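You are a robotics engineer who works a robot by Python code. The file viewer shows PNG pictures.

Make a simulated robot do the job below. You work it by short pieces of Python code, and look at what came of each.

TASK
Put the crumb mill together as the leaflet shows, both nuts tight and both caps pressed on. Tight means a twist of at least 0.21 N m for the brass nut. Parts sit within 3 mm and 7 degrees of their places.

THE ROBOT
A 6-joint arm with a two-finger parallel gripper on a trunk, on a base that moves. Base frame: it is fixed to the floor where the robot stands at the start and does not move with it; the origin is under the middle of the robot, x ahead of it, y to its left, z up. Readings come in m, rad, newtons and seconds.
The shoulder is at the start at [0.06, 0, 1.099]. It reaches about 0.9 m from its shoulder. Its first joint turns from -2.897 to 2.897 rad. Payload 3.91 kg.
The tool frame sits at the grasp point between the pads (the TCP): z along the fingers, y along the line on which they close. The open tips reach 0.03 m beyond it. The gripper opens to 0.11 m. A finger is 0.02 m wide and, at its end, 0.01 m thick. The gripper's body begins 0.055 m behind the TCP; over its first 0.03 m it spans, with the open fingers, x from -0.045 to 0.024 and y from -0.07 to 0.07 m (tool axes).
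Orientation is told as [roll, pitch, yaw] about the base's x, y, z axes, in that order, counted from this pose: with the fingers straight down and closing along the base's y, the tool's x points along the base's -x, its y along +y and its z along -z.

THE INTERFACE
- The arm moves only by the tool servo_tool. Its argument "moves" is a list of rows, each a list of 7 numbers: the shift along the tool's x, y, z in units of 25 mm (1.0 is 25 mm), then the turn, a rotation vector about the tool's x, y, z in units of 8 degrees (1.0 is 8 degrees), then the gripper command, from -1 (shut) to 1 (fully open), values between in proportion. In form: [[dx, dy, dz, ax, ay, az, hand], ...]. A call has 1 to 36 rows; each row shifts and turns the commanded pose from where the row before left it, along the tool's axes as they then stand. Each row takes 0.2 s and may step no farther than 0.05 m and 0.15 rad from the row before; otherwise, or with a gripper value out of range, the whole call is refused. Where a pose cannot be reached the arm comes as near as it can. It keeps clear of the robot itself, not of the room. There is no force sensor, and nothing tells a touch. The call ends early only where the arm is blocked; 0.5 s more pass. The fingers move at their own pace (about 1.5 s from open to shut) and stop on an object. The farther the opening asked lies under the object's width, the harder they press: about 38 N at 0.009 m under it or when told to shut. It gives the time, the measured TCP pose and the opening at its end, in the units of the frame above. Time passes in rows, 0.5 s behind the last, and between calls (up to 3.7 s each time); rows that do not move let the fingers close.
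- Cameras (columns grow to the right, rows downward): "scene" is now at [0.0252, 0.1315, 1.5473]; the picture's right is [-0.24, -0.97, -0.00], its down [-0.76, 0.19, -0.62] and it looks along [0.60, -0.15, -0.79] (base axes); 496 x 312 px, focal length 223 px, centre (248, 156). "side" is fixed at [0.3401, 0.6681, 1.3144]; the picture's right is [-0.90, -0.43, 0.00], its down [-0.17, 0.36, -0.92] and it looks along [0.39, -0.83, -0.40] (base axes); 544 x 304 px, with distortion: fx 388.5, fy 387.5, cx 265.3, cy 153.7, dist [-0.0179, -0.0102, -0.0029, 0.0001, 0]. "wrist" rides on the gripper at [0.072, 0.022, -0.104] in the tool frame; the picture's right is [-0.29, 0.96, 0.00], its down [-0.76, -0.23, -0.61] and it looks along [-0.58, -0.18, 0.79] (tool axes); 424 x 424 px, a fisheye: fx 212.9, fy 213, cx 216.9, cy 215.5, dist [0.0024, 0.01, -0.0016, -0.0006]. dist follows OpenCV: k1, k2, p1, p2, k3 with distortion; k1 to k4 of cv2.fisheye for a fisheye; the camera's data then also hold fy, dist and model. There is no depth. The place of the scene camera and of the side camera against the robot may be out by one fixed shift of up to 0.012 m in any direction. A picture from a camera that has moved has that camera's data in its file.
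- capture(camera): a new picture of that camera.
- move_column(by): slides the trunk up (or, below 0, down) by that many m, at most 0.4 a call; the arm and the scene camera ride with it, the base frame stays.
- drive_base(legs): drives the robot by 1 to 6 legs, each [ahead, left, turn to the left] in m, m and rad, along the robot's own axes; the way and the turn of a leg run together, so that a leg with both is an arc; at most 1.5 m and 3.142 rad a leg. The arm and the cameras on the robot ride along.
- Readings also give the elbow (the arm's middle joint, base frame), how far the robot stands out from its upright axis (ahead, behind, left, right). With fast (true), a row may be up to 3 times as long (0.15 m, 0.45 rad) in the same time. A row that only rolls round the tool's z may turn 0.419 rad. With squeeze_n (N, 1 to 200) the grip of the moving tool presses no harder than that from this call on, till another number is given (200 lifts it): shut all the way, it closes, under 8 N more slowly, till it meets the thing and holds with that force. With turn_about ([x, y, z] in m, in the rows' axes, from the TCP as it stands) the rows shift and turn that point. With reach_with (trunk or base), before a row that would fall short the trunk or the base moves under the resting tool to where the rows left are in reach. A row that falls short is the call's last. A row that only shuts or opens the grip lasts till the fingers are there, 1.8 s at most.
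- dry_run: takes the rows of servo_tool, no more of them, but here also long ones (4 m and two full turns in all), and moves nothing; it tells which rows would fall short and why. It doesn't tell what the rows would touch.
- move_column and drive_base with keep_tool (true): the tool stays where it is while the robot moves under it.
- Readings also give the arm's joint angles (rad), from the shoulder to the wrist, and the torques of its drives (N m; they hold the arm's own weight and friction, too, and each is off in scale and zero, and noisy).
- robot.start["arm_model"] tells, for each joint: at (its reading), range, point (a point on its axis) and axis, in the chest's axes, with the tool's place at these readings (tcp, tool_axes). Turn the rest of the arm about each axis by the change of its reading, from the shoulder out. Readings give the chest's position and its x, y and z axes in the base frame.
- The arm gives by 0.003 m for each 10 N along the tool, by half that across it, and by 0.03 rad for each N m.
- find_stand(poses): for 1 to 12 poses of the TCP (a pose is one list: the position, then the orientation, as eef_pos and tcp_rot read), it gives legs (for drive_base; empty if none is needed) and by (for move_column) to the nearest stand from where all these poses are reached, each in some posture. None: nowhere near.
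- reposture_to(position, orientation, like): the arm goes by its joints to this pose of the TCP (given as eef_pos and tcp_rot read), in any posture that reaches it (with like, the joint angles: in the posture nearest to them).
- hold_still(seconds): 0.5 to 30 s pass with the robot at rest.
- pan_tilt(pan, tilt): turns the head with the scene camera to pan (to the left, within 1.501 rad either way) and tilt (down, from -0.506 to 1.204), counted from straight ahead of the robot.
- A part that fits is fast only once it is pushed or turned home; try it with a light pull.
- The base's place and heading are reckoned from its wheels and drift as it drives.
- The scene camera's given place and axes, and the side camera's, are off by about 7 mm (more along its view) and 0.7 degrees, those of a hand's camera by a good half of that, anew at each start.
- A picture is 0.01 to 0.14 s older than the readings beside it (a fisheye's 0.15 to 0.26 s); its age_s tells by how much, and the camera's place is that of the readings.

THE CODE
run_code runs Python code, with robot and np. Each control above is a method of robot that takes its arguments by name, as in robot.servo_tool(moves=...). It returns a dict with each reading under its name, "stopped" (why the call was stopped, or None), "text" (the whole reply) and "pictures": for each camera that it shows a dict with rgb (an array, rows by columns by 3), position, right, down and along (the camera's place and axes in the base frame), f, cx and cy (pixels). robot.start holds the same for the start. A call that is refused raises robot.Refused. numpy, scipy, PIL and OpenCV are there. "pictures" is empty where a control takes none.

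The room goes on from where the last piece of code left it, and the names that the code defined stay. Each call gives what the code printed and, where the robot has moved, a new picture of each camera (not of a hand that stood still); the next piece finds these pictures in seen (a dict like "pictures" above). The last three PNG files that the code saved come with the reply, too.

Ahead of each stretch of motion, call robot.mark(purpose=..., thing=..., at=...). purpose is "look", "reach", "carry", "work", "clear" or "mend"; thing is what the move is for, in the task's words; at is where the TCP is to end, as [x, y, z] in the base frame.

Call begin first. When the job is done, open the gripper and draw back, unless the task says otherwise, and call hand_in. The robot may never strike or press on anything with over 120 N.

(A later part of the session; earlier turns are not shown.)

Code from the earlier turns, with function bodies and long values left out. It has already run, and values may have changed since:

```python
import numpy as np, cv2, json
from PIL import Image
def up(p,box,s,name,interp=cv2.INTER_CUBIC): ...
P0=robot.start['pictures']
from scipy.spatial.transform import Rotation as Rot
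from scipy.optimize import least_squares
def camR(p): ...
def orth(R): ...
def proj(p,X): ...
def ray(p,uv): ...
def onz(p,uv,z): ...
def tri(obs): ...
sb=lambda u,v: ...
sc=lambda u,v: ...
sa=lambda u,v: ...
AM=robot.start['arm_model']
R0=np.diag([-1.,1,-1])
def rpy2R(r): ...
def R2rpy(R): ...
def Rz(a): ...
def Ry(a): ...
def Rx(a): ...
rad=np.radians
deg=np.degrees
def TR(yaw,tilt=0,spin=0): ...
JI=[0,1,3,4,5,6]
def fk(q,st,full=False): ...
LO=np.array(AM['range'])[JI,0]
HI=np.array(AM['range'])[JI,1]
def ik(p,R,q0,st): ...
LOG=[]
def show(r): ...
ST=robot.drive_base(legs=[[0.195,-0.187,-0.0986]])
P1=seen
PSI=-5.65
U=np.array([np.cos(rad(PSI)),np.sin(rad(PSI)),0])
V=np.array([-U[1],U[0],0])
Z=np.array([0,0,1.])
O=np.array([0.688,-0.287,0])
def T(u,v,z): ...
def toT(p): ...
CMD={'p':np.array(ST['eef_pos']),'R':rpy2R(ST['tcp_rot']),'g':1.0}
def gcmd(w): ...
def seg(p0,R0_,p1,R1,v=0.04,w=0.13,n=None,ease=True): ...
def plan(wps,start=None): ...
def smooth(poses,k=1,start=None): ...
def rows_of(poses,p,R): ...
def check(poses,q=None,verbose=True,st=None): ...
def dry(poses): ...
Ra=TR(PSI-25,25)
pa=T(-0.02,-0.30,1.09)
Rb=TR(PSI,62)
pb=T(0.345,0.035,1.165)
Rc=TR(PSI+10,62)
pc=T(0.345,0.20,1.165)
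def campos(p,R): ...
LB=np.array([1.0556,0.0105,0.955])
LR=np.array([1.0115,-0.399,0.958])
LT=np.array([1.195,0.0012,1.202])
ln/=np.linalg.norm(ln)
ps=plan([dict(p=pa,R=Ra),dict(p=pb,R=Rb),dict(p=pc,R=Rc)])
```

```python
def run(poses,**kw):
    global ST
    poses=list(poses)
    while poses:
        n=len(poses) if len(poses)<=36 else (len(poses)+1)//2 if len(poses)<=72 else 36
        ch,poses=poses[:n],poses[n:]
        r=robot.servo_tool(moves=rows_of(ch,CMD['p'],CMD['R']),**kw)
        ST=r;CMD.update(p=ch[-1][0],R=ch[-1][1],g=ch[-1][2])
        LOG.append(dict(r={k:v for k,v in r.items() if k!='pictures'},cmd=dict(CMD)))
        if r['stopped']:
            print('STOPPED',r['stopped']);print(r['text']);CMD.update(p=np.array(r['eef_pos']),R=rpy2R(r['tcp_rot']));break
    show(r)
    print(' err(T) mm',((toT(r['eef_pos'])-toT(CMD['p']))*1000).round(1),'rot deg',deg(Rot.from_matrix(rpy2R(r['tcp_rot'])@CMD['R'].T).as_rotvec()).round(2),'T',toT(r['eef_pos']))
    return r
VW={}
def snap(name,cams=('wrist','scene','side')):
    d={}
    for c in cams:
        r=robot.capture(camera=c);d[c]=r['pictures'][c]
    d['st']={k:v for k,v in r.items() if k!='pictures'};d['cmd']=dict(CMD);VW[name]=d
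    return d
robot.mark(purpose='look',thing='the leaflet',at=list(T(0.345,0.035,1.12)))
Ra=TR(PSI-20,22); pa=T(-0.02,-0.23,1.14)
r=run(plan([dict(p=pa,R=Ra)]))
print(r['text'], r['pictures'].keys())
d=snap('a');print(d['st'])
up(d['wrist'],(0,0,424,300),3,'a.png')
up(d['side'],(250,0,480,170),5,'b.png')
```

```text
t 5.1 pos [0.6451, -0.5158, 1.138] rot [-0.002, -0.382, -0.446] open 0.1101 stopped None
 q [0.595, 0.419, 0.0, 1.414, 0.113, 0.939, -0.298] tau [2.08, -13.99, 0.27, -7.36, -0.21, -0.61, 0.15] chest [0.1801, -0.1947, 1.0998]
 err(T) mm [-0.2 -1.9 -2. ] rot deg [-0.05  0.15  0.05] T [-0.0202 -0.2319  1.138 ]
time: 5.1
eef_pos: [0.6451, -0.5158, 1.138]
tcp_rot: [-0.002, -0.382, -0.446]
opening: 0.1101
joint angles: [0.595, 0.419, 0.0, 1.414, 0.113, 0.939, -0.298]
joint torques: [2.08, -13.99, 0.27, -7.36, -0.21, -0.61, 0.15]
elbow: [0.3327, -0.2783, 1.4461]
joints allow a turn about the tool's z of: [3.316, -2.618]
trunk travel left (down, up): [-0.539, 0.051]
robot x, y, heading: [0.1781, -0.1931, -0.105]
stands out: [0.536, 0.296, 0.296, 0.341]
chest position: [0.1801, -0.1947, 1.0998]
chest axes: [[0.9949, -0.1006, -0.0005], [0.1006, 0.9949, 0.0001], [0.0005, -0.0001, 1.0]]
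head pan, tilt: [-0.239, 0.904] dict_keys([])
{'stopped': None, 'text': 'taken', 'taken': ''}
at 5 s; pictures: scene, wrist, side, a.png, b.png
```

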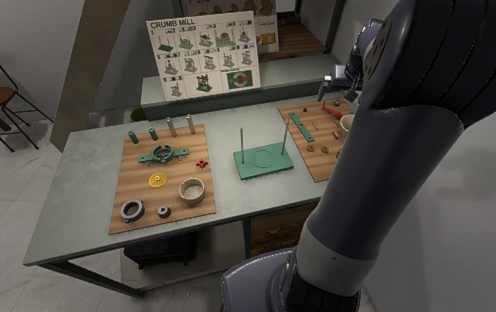

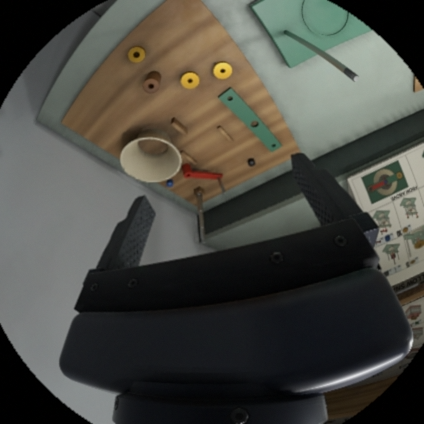

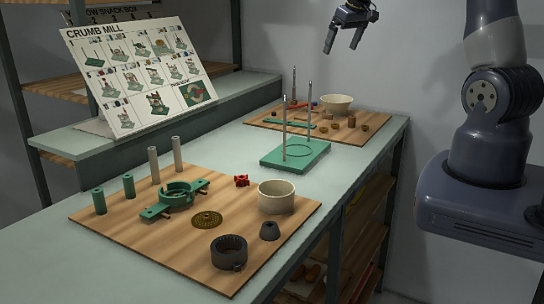

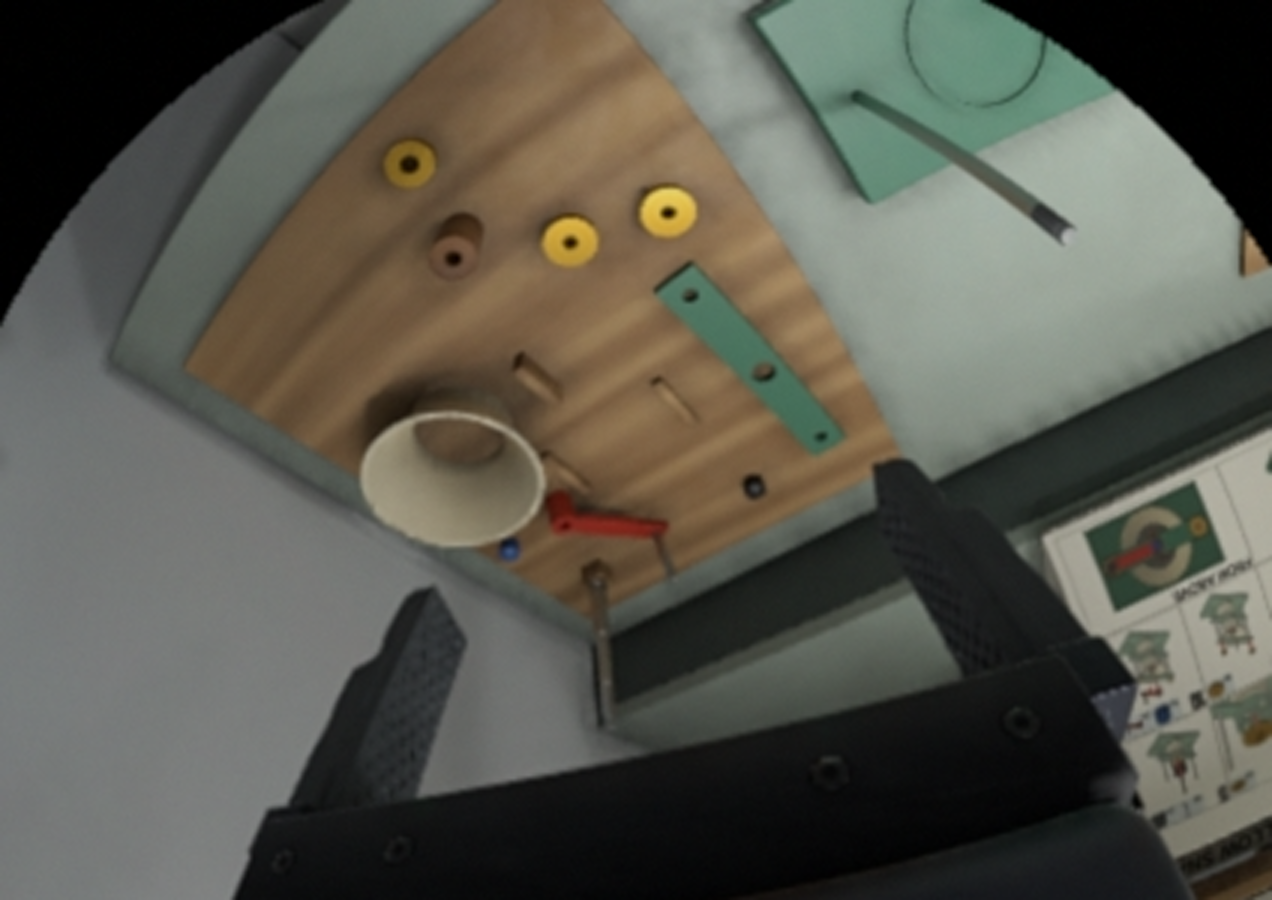

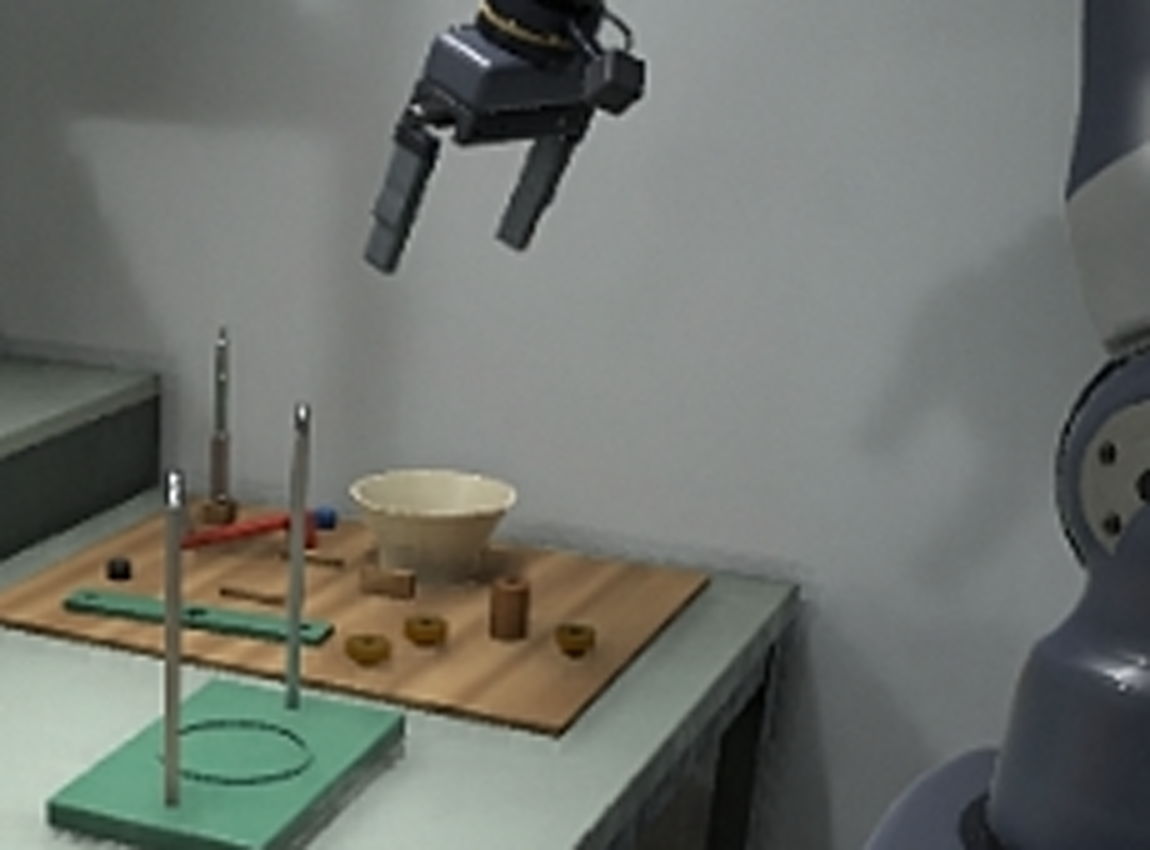

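```python
def snap(name,cams=('wrist','scene','side')):
    d={}
    for c in cams:
        r=robot.capture(camera=c);d[c]=r['pictures'][c]
    d['st']={k:v for k,v in ST.items() if k!='pictures'};d['cmd']=dict(CMD);VW[name]=d
    return d
VW['a']['st']={k:v for k,v in ST.items() if k!='pictures'}
print({k:v for k,v in VW['a']['wrist'].items() if k!='rgb'}); print({k:v for k,v in seen['wrist'].items() if k!='rgb'})
CO=np.array([0.072,0.022,-0.104])
Rb=TR(PSI,56); pb=T(0.245,0.045,1.135)-Rb@CO
print(toT(pb),'cam dist',(campos(pb,Rb)-LB)@ln,'tip',(pb+0.03*Rb[:,2]-LB)@ln,'body corner',(pb+Rb@np.array([-0.045,0,-0.055])-LB)@ln)
ps=plan([dict(p=pb,R=Rb)]);check(ps)
print('min z near posts',[toT(p).round(3) for p,R,g in ps])
r=run(ps)
d=snap('b')
Image.fromarray(cv2.resize(d['wrist']['rgb'][:300][::-1,::-1],None,fx=3.5,fy=3.5,interpolation=cv2.INTER_CUBIC)).save('a.png')
```

```text
{'position': array([ 0.561 , -0.4483,  1.2087]), 'right': array([0.6561, 0.747 , 0.1071]), 'down': array([ 0.3314, -0.4127,  0.8485]), 'along': array([ 0.6781, -0.5212, -0.5183]), 'f': 212.9, 'cx': 216.9, 'cy': 215.5, 'fy': 213.0, 'dist': array([ 0.0024,  0.01  , -0.0016, -0.0006]), 'model': 'fisheye', 'age_s': 0.221}
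{'position': array([ 0.561 , -0.4483,  1.2087]), 'right': array([0.6561, 0.747 , 0.1071]), 'down': array([ 0.3314, -0.4127,  0.8485]), 'along': array([ 0.6781, -0.5212, -0.5183]), 'f': 212.9, 'cx': 216.9, 'cy': 215.5, 'fy': 213.0, 'dist': array([ 0.0024,  0.01  , -0.0016, -0.0006]), 'model': 'fisheye', 'age_s': 0.221}
[0.3715 0.023  1.1365] cam dist 0.16503176509563378 tip 0.025528641167872006 body corner 0.10670489042802625
rows 16 worst ik err 0.0000 q end [ 0.03  1.15  0.    0.41  0.04  0.61 -0.05] min [ 0.03  0.43  0.    0.41  0.04  0.57 -0.28] max [ 0.56  1.15  0.    1.4   0.13  0.92 -0.05] max dq 0.11
min z near posts [array([-0.006, -0.221,  1.14 ]), array([ 0.013, -0.209,  1.14 ]), array([ 0.035, -0.195,  1.14 ]), array([ 0.06 , -0.179,  1.139]), array([ 0.087, -0.161,  1.139]), array([ 0.115, -0.143,  1.139]), array([ 0.145, -0.123,  1.139]), array([ 0.176, -0.104,  1.138]), array([ 0.206, -0.084,  1.138]), array([ 0.236, -0.064,  1.138]), array([ 0.265, -0.046,  1.137]), array([ 0.292, -0.028,  1.137]), array([ 0.317, -0.012,  1.137]), array([0.339, 0.002, 1.137]), array([0.357, 0.014, 1.137]), array([0.371, 0.023, 1.137])]
t 9.4 pos [1.0614, -0.3015, 1.1335] rot [-0.005, -0.974, -0.095] open 0.1101 stopped None
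 q [0.028, 1.148, 0.0, 0.41, 0.037, 0.607, -0.047] tau [2.07, -25.3, 0.27, -8.87, -0.22, -0.98, 0.16] chest [0.1825, -0.1941, 1.0979]
 err(T) mm [ 1.5 -0.7 -3. ] rot deg [-0.14  0.21 -0.03] T [0.373  0.0223 1.1335]
at 9 s; pictures: scene, wrist, side, a.png
```

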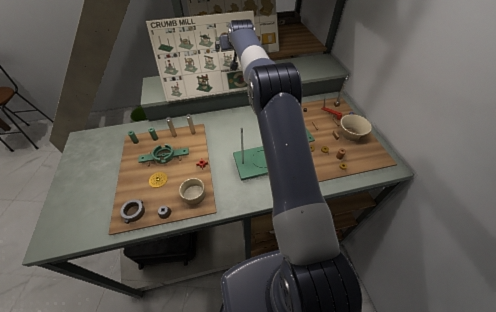

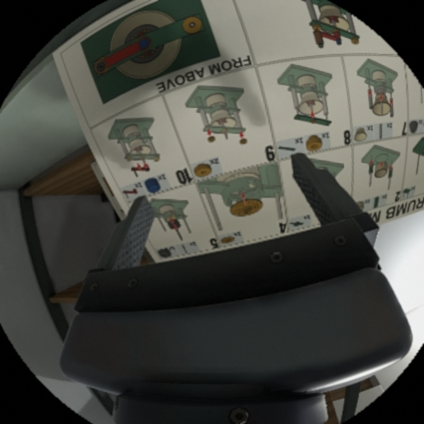

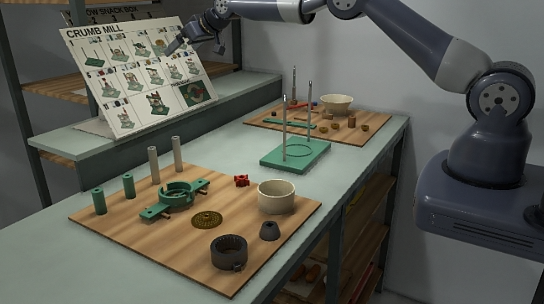

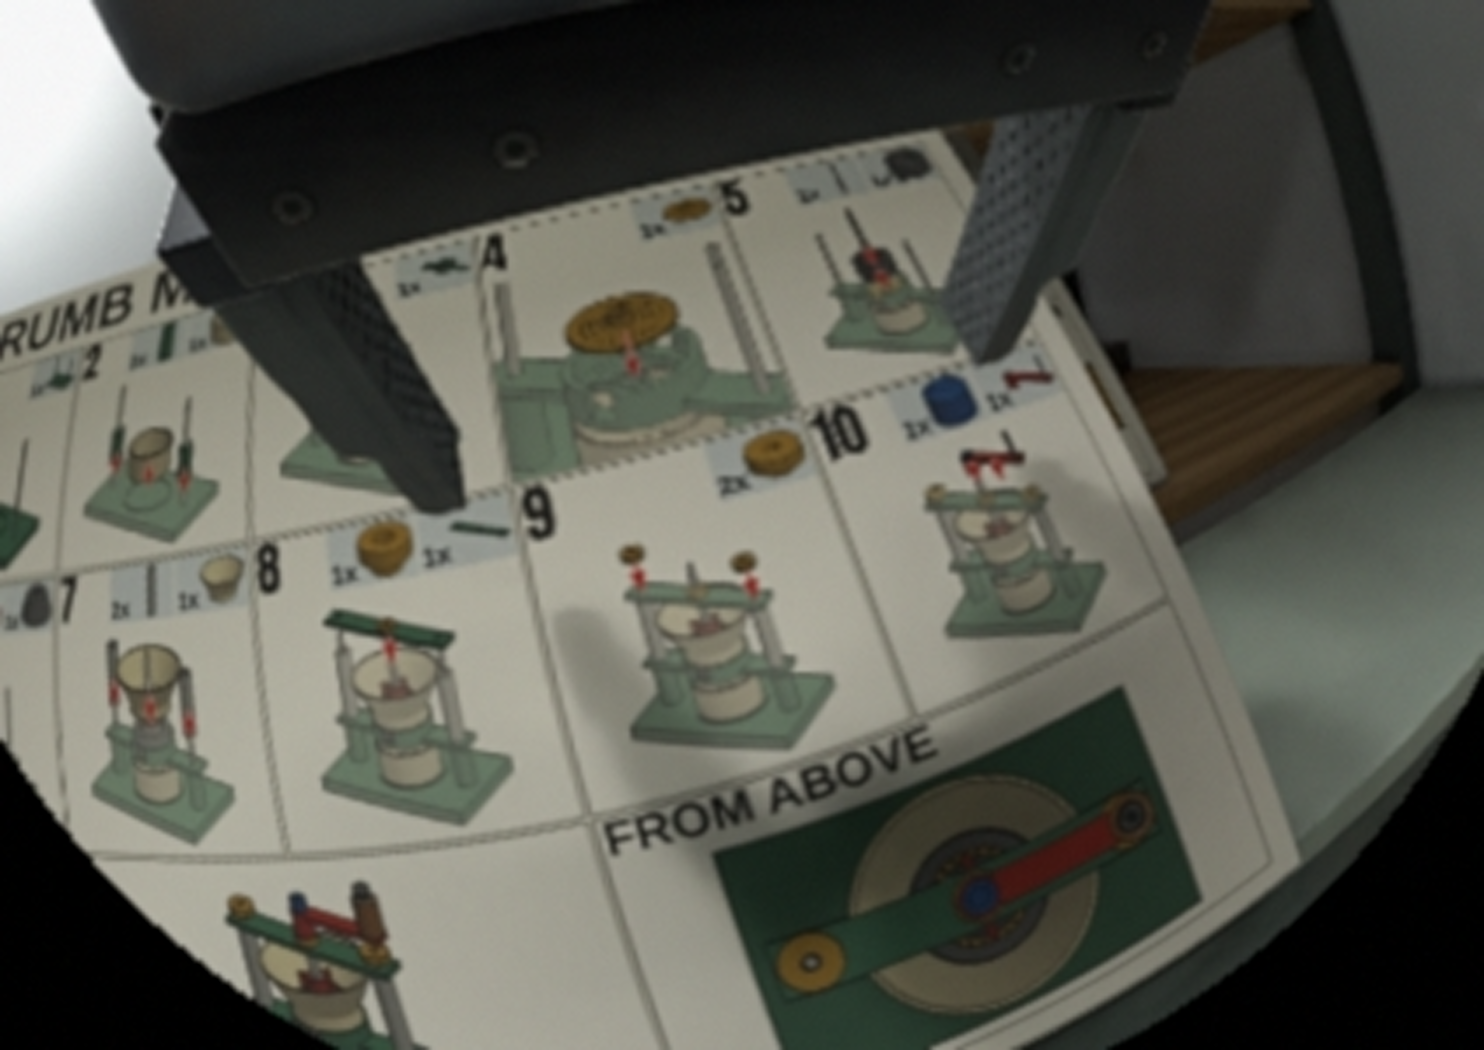

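```python
def rect(p,o,ex,ey,W,H,res):
    xs=(np.arange(int(W/res))+.5)*res;ys=(np.arange(int(H/res))+.5)*res
    X=o+xs[None,:,None]*ex+ys[:,None,None]*ey
    uv=proj(p,X.reshape(-1,3)).reshape(len(ys),len(xs),2).astype(np.float32)
    return cv2.remap(p['rgb'],uv[...,0],uv[...,1],cv2.INTER_LANCZOS4)
def sharp(im,s=3,a=1.0):
    im=im.astype(np.float32);b=cv2.GaussianBlur(im,(0,0),s);o=im+a*(im-b)
    lo,hi=np.percentile(o,0.5),np.percentile(o,99.7)
    return np.clip((o-lo)/(hi-lo)*255,0,255).astype(np.uint8)
lx=(LR-LB)/np.linalg.norm(LR-LB);ly=np.cross(lx,ln);ly*=-np.sign(ly[2])
Lo=LB-ly*0.284
w=VW['b']['wrist']
Image.fromarray(sharp(rect(w,Lo+lx*0.22+ly*0.02,lx,ly,0.2,0.1,0.00014),5)).save('a.png')
Image.fromarray(sharp(rect(w,Lo+lx*0.14+ly*0.10,lx,ly,0.28,0.11,0.00018),4)).save('b.png')
Image.fromarray(sharp(rect(w,Lo+lx*0.12+ly*0.18,lx,ly,0.3,0.11,0.0002),4)).save('c.png')
```

```text
at 9 s; pictures: a.png, b.png, c.png
```

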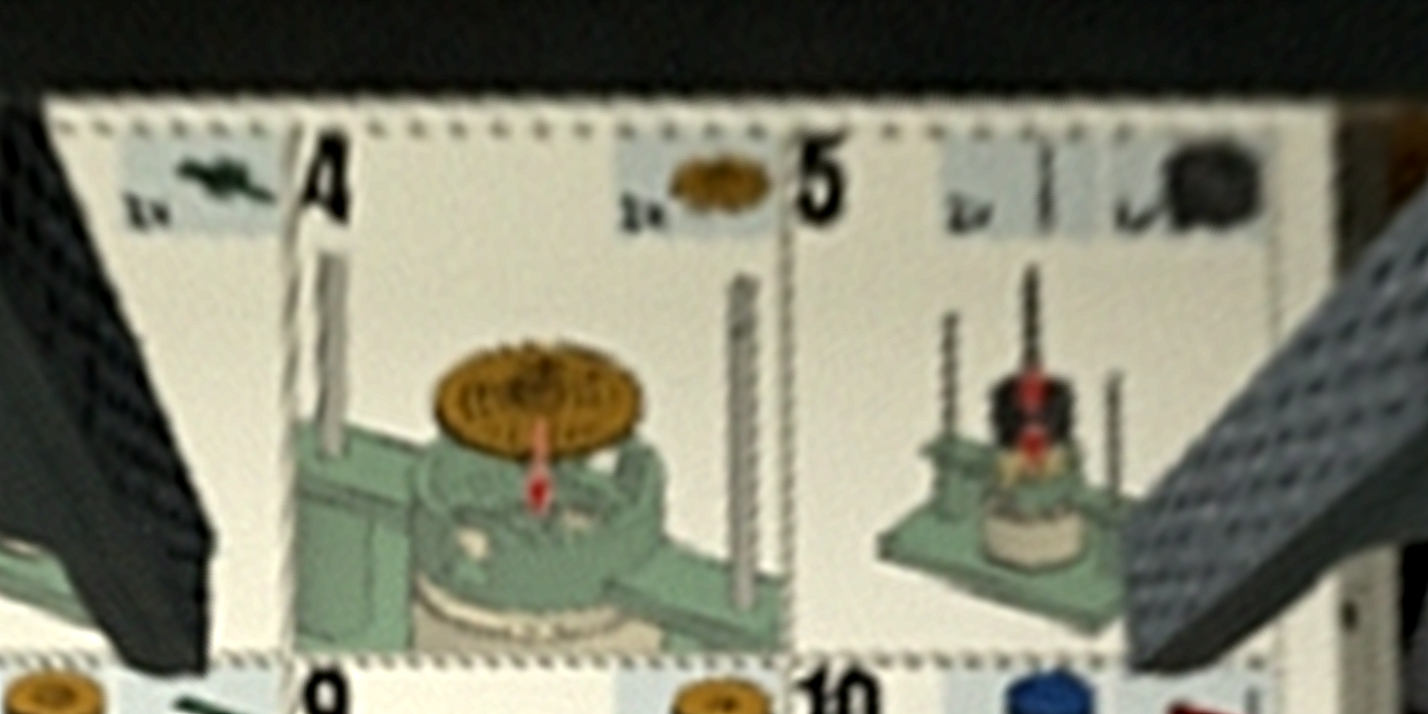

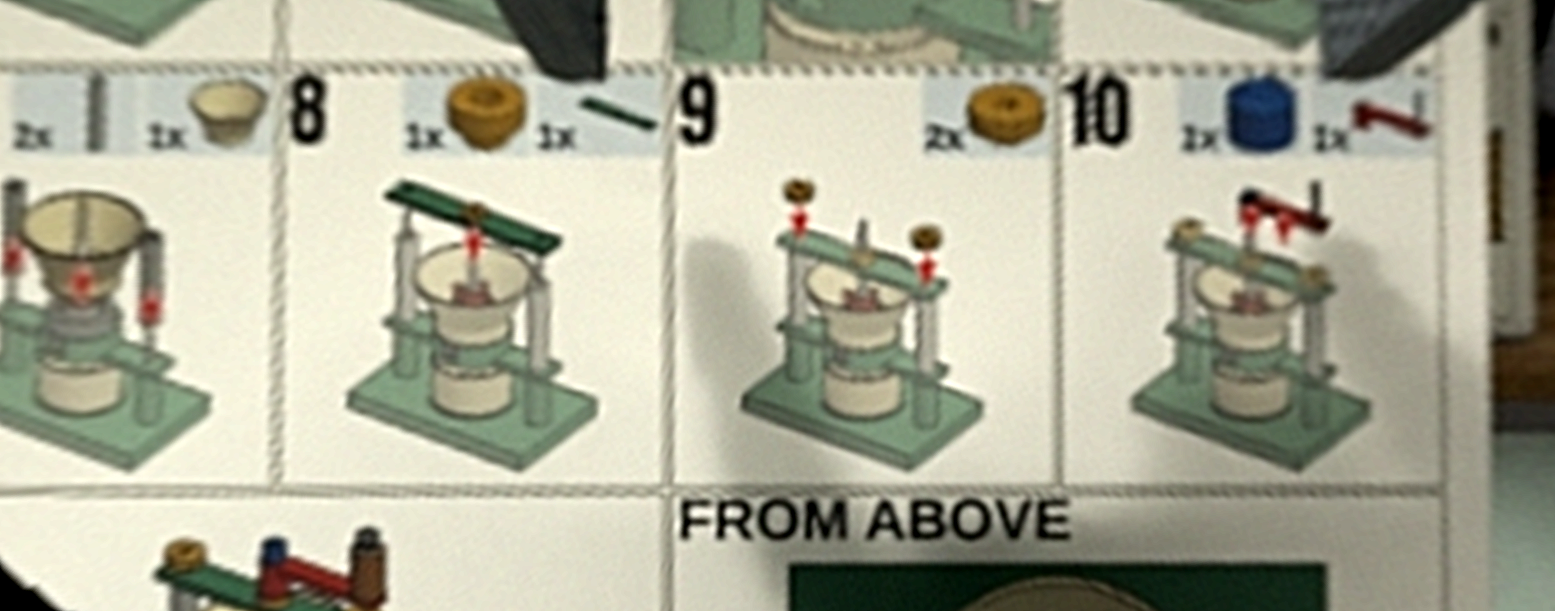

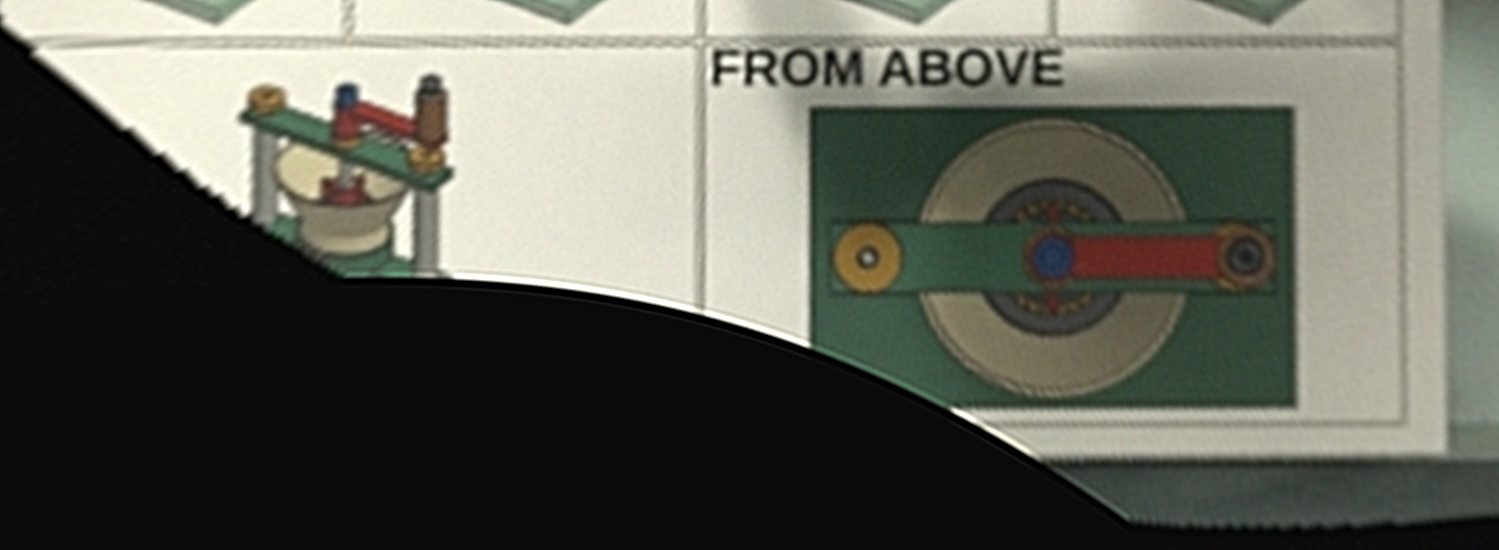

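```python
Rc=TR(PSI+6,53); pc=T(0.232,0.235,1.122)-Rc@CO
tips=[pc+Rc@np.array([x,y,0.03]) for x in(-.01,.01) for y in(-.065,.065)]
print(toT(pc),[(t-LB)@ln for t in tips])
ps=plan([dict(p=pc,R=Rc)]);check(ps)
robot.mark(purpose='look',thing='the leaflet',at=list(pc))
r=run(ps)
d=snap('c');w=d['wrist']
Image.fromarray(sharp(rect(w,Lo+lx*0.0+ly*0.02,lx,ly,0.26,0.1,0.00017),4)).save('a.png')
Image.fromarray(sharp(rect(w,Lo+lx*0.0+ly*0.10,lx,ly,0.26,0.11,0.00017),4)).save('b.png')
Image.fromarray(sharp(rect(w,Lo+lx*0.0+ly*0.18,lx,ly,0.26,0.11,0.00017),4)).save('c.png')
```

```text
[0.36   0.2263 1.1169] [np.float64(0.02053592531665703), np.float64(0.03380446624955099), np.float64(0.0230848986119412), np.float64(0.036353439544835164)]
rows 7 worst ik err 0.0000 q end [-0.25  1.23  0.    0.27 -0.18  0.73  0.22] min [-0.25  1.13  0.    0.27 -0.18  0.6  -0.02] max [0.   1.23 0.   0.44 0.02 0.73 0.22] max dq 0.05
t 11.2 pos [1.0687, -0.0985, 1.1153] rot [-0.007, -0.926, 0.01] open 0.1101 stopped None
 q [-0.251, 1.234, 0.0, 0.271, -0.18, 0.724, 0.222] tau [2.37, -26.19, 0.28, -8.18, -0.39, -1.08, 0.19] chest [0.1821, -0.1944, 1.0986]
 err(T) mm [ 0.3 -1.3 -1.6] rot deg [-0.24 -0.06 -0.1 ] T [0.3603 0.2251 1.1153]
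at 11 s; pictures: scene, wrist, side, a.png, b.png, c.png
```

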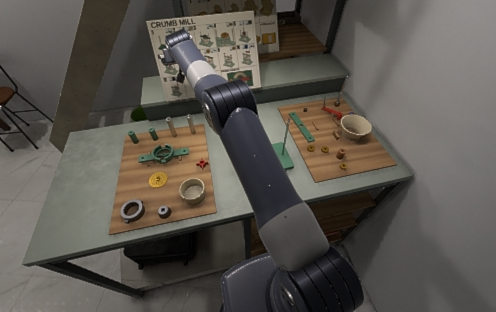

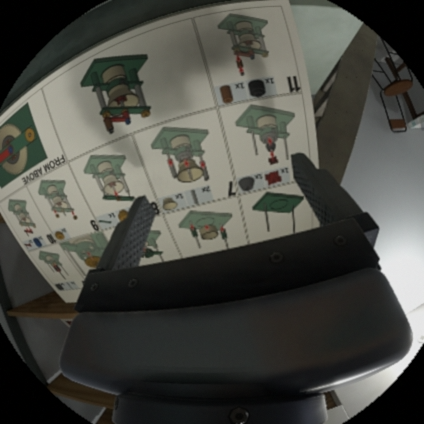

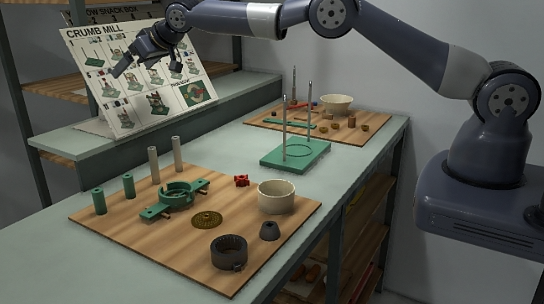

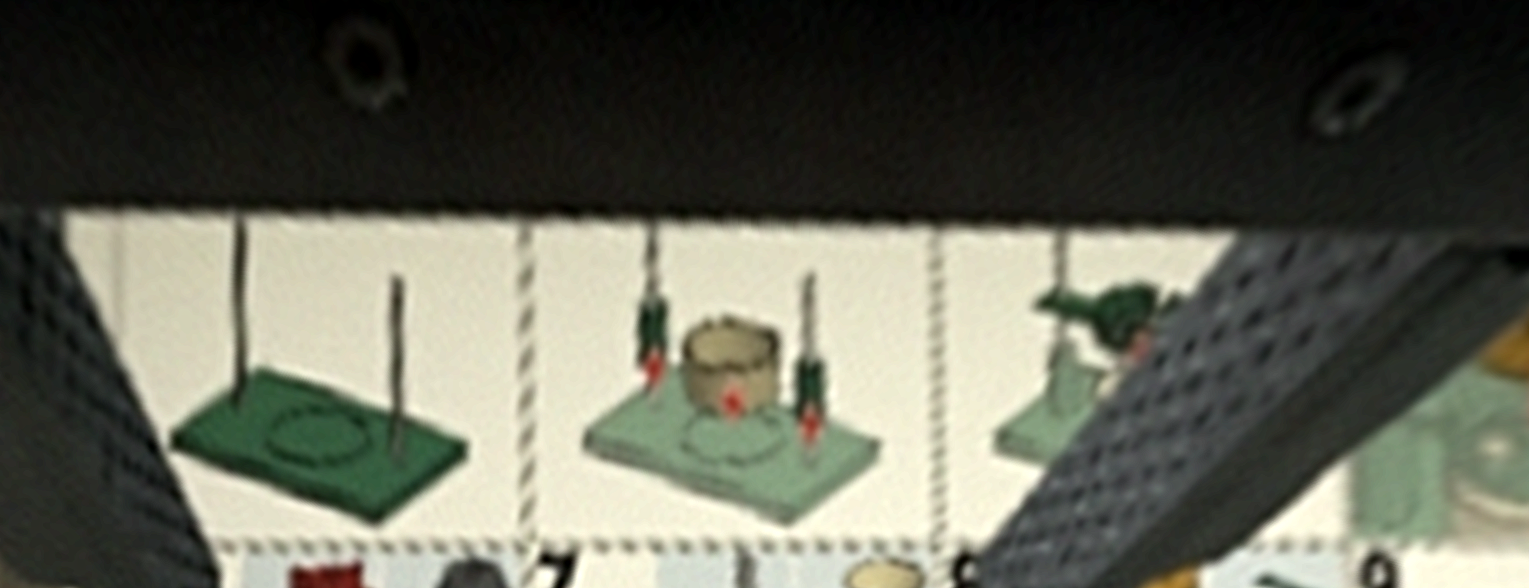

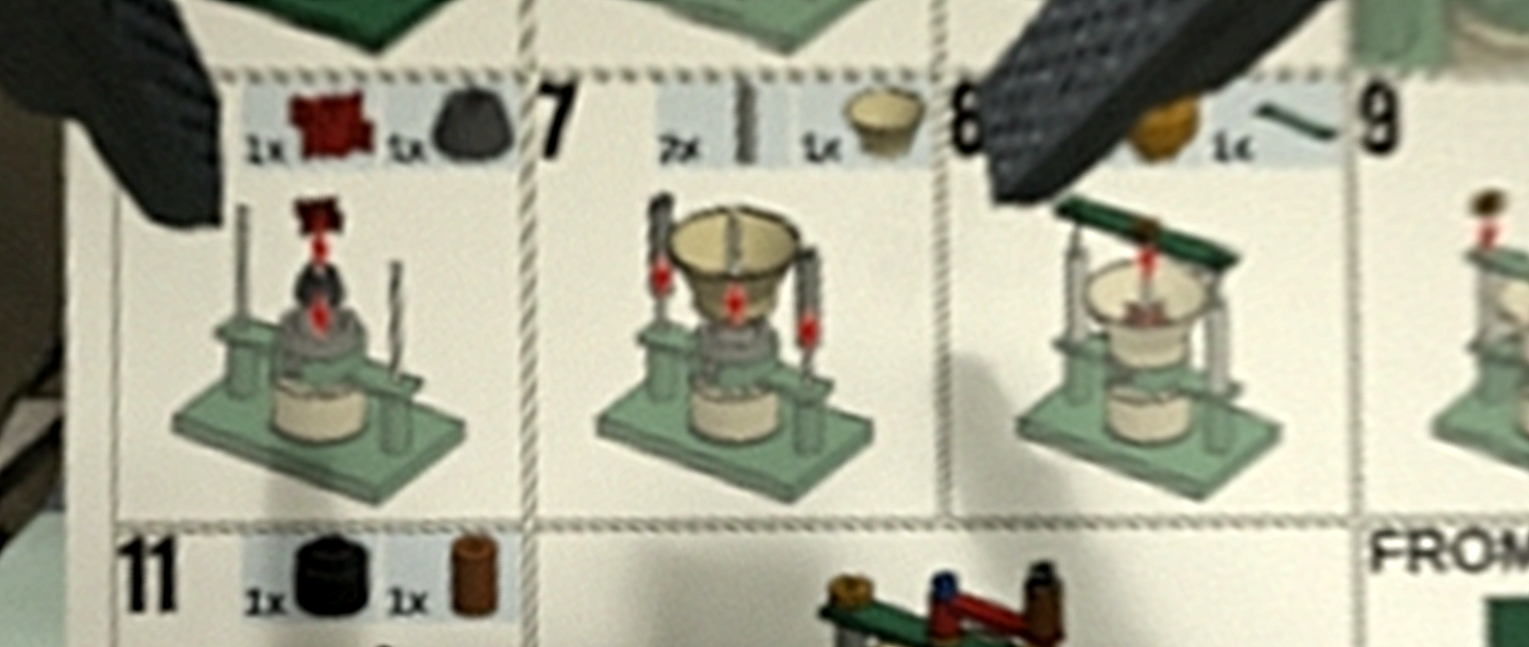

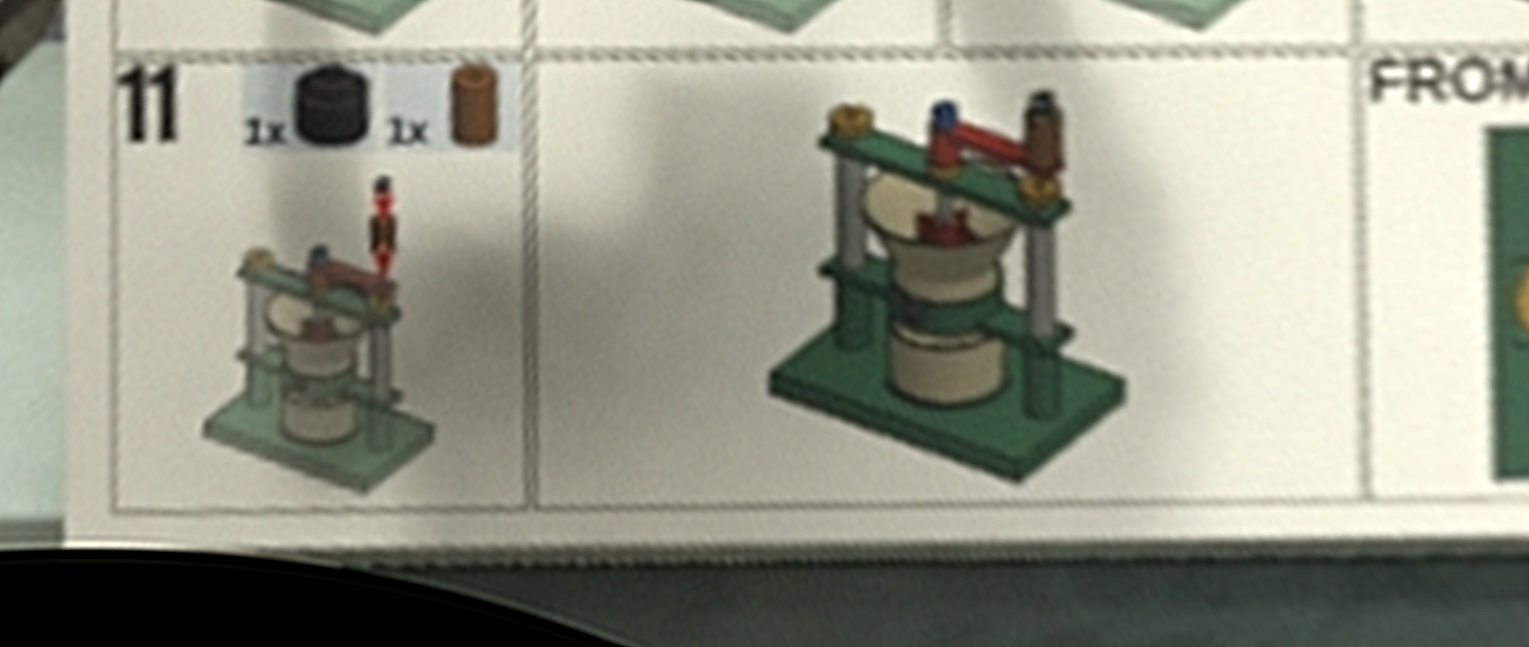

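```python
def rel(w,st):
    R=rpy2R(st['tcp_rot']);p=np.array(st['eef_pos'])
    return R.T@(w['position']-p),R.T@orth(camR(w))
L=[(P0['wrist'],robot.start)]+[(VW[k]['wrist'],VW[k]['st']) for k in 'abc']
for w,st in L:
    t,Rr=rel(w,st);print(t,Rot.from_matrix(Rr).as_rotvec(),Rr[:,0],Rr[:,1],Rr[:,2])
    p,R=fk(st['joint angles'],st);print('   fk',R.T@(w['position']-p),Rot.from_matrix(R.T@orth(camR(w))).as_rotvec())
for k in 'abc':
    c=VW[k]['cmd'];w=VW[k]['wrist'];print('cmd',c['R'].T@(w['position']-c['p']),Rot.from_matrix(c['R'].T@orth(camR(w))).as_rotvec())
    s=VW[k]['scene'];print('   scene',s['position'],s['right'],s['along'],VW[k]['st']['chest position'])
def gam(im,g=0.6): return (255*(im/255.)**g).astype(np.uint8)
up(gam(P1['wrist']['rgb']),(70,180,170,290),10,'a.png')
up(gam(VW['b']['wrist']['rgb']),(280,140,390,250),10,'b.png')
up(gam(VW['c']['side']['rgb']),(100,0,230,100),10,'c.png')
```

```text
[ 0.073   0.0208 -0.1035] [-0.4487 -0.6075  1.7885] [-0.2894  0.9572  0.0016] [-0.7602 -0.2288 -0.6081] [-0.5817 -0.1772  0.7939]
   fk [ 0.0726  0.0198 -0.1037] [-0.4509 -0.6069  1.7889]
[ 0.0711  0.0244 -0.1048] [-0.4516 -0.6073  1.7897] [-0.2902  0.957  -0.0008] [-0.7589 -0.2306 -0.6091] [-0.583  -0.1761  0.7931]
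   fk [ 0.0699  0.023  -0.1042] [-0.4511 -0.6067  1.7888]
[ 0.0718  0.022  -0.1031] [-0.45   -0.6082  1.7893] [-0.2902  0.957   0.0008] [-0.7592 -0.2298 -0.6089] [-0.5826 -0.1773  0.7932]
   fk [ 0.0714  0.0217 -0.1039] [-0.4506 -0.6046  1.7888]
[ 0.0707  0.0226 -0.1026] [-0.4488 -0.6062  1.7885] [-0.289   0.9573  0.001 ] [-0.7607 -0.229  -0.6074] [-0.5813 -0.1763  0.7944]
   fk [ 0.0705  0.0236 -0.1032] [-0.451  -0.6063  1.7877]
cmd [ 0.0712  0.0226 -0.1029] [-0.4492 -0.6066  1.788 ]
   scene [ 0.2199 -0.0661  1.5473] [-0.3335 -0.9428  0.    ] [ 0.5824 -0.206  -0.7864] [0.1801, -0.1947, 1.0998]
cmd [ 0.0731  0.0214 -0.1003] [-0.446  -0.6069  1.787 ]
   scene [ 0.2213 -0.0655  1.5472] [-0.3335 -0.9428  0.0007] [ 0.5816 -0.2063 -0.7868] [0.1825, -0.1941, 1.0979]
cmd [ 0.072   0.0216 -0.1014] [-0.4476 -0.6095  1.7847]
   scene [ 0.2214 -0.0646  1.5471] [-0.3336 -0.9427  0.0012] [ 0.5816 -0.2068 -0.7868] [0.1821, -0.1944, 1.0986]
at 11 s; pictures: a.png, b.png, c.png
```

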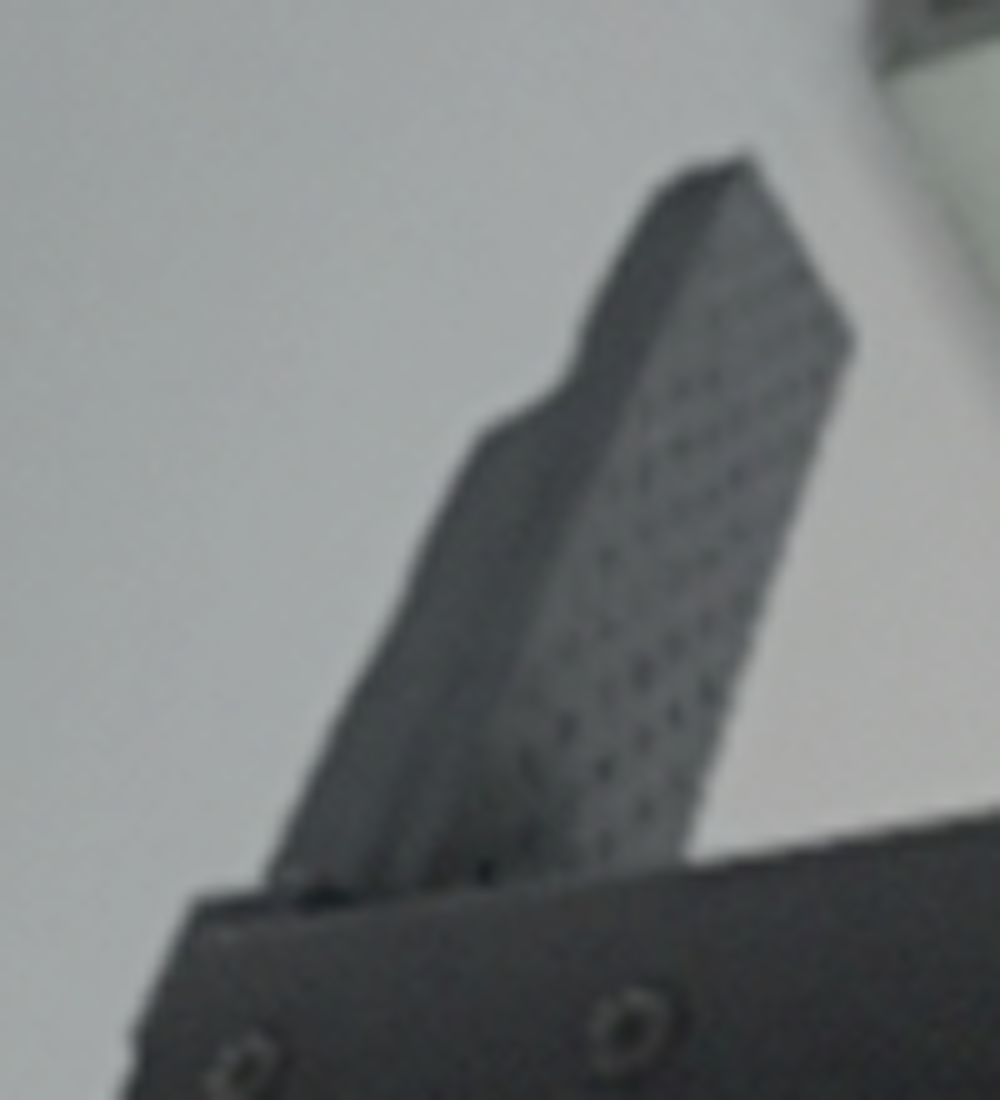

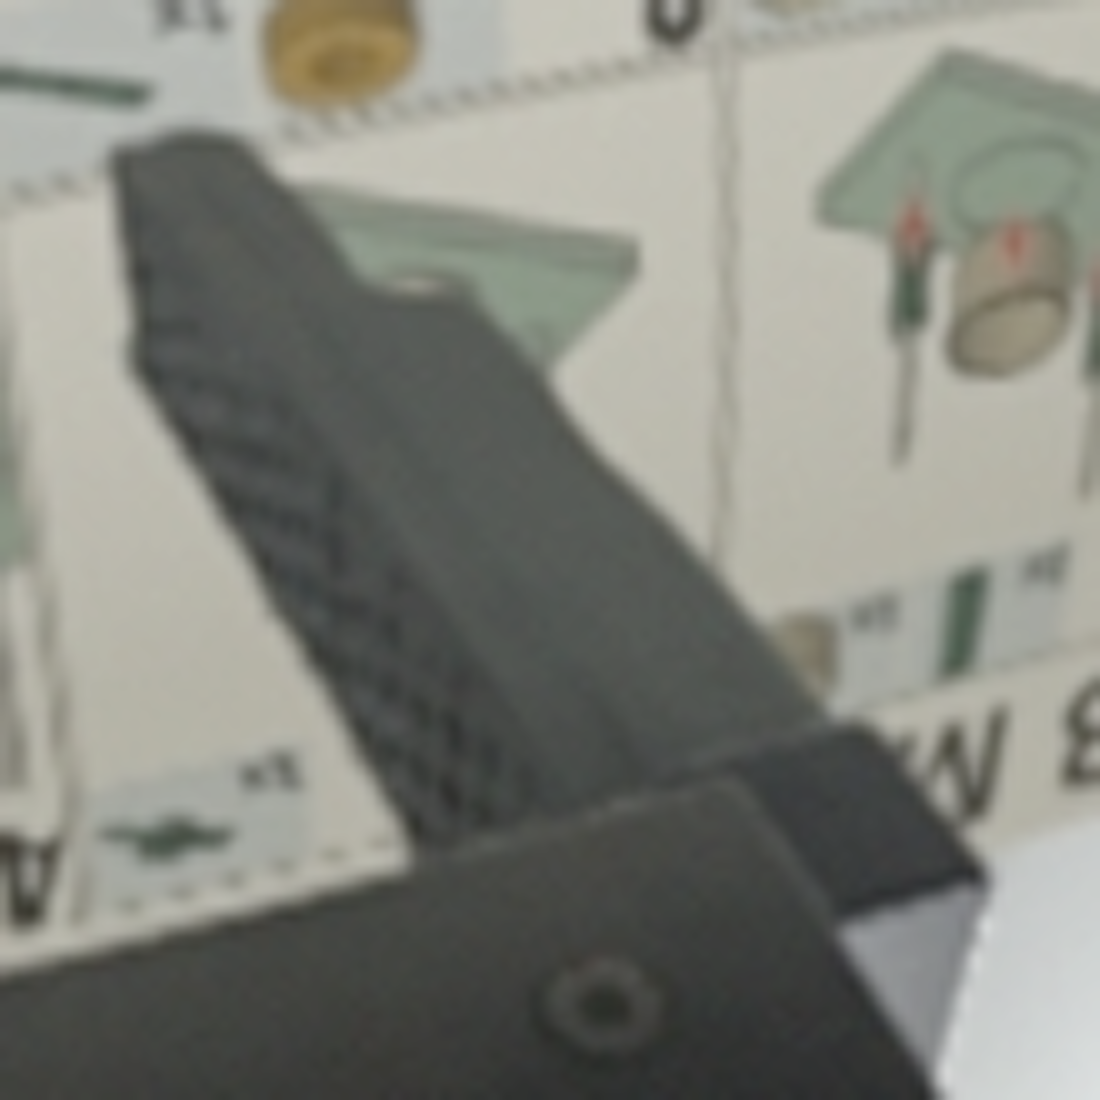

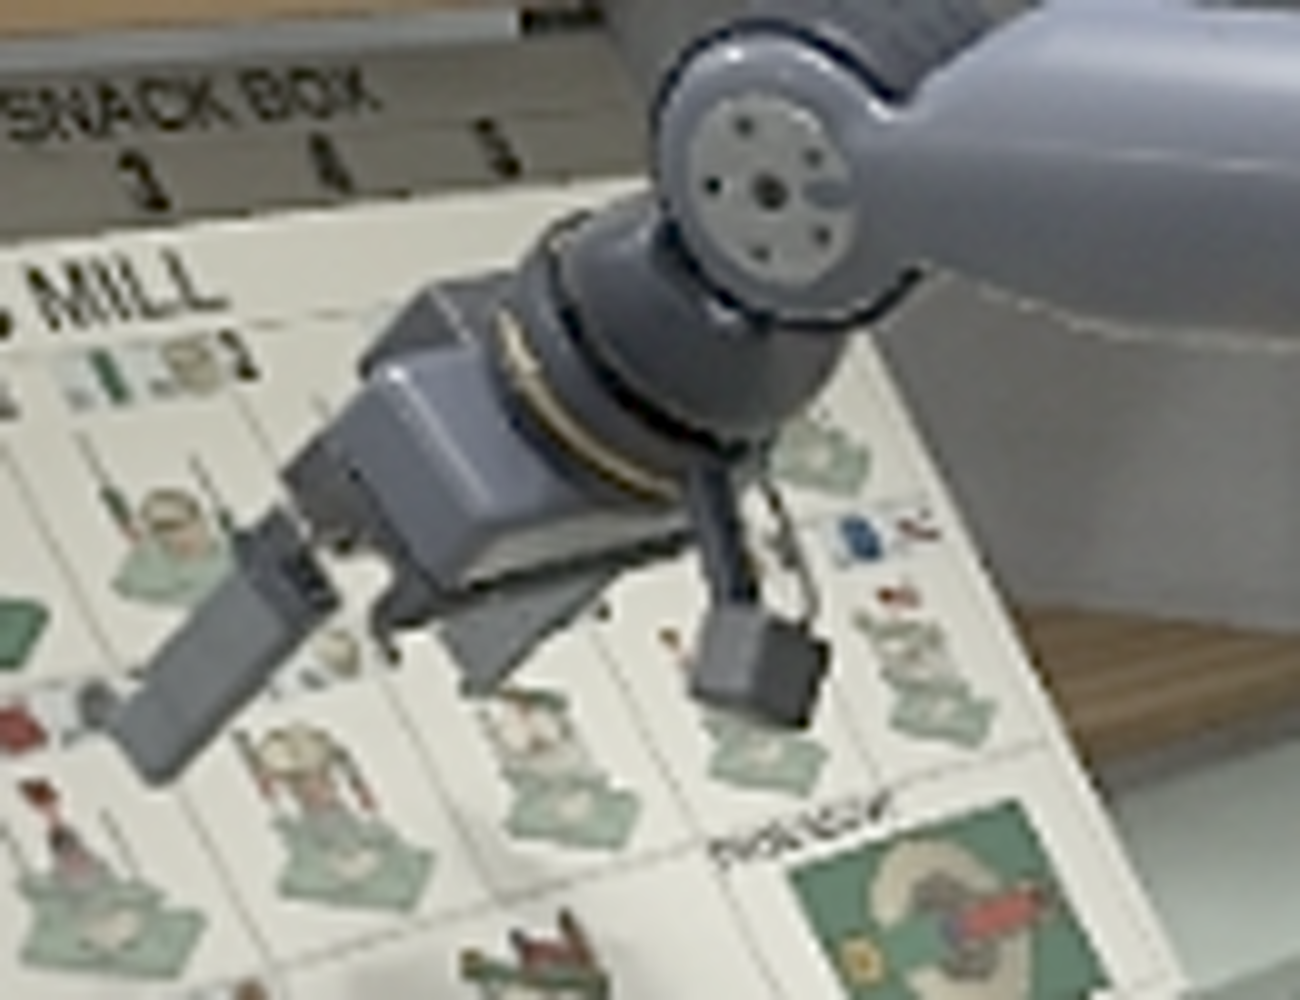

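```python
from scipy.ndimage import map_coordinates, gaussian_filter, gaussian_filter1d
NOM_t=np.array([0.0717,0.0222,-0.1037]);NOM_R=Rot.from_rotvec([-0.4500,-0.6067,1.7888]).as_matrix()
WI={k:P0['wrist'][k] for k in('f','fy','cx','cy','dist','model')}
def mkcam(t,R,rgb=None,I=WI):
    d=dict(I);d.update(position=np.array(t),right=R[:,0],down=R[:,1],along=R[:,2],rgb=rgb);return d
def HE(x): return NOM_t+np.array(x[:3]), NOM_R@Rot.from_rotvec(x[3:6]).as_matrix()
ct=mkcam(NOM_t,NOM_R)
cor=np.array([[.01,-.055,.03],[-.01,-.055,.03],[.01,.055,.03],[-.01,.055,.03]])
print(proj(ct,cor))
obs=np.array([[144.5,194.5],[155.2,213.4],[290.5,154.7],[292.5,175.5]])
f=lambda x: np.r_[(proj(mkcam(*HE(x)),cor)-obs).ravel()/0.3,x[:3]/0.003,x[3:]/rad(0.3)]
r_=least_squares(f,np.zeros(6));print(r_.x[:3]*1000,deg(r_.x[3:]),r_.fun)
print(proj(ct,[[0,0,0]]))
```

```text
[[143.5836 193.616 ]
 [154.7965 213.6309]
 [288.8547 154.2277]
 [292.1087 178.9487]]
[ 0.957  -1.9288  0.4387] [-0.3577  0.3985  0.6728] [-0.5117 -2.3269  1.8009  1.0799 -2.6186 -5.541   1.6174  7.0871  0.319  -0.6429  0.1462 -1.1923  1.3283  2.2426]
[[216.1122 209.6978]]
at 11 s; pictures: none, as the robot has not moved
```

```python
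Rd=TR(PSI+18,36); pd=T(0.185,0.42,1.01)
ps=plan([dict(p=pd,R=Rd,w=0.07)]);check(ps)
robot.mark(purpose='reach',thing='green spacer',at=list(T(0.22,0.477,0.908)))
r=run(ps)
d=snap('d');w=d['wrist']
up(w,(0,0,424,300),3.5,'a.png')
```

```text
rows 10 worst ik err 0.0000 q end [-0.58  1.08  0.    0.75 -0.24  0.7   0.4 ] min [-0.58  1.08  0.    0.34 -0.24  0.66  0.24] max [-0.27  1.2   0.    0.75 -0.19  0.7   0.4 ] max dq 0.08
t 13.6 pos [0.915, 0.1124, 1.0088] rot [-0.002, -0.626, 0.216] open 0.0701 stopped None
 q [-0.578, 1.091, 0.0, 0.752, -0.241, 0.7, 0.398] tau [1.4, -23.25, -0.01, -8.09, -0.41, -0.69, 0.24] chest [0.1818, -0.1939, 1.0986]
 err(T) mm [ 1.6 -0.2 -1.2] rot deg [-0.12  0.11 -0.04] T [0.1866 0.4198 1.0088]
at 14 s; pictures: scene, wrist, side, a.png
```

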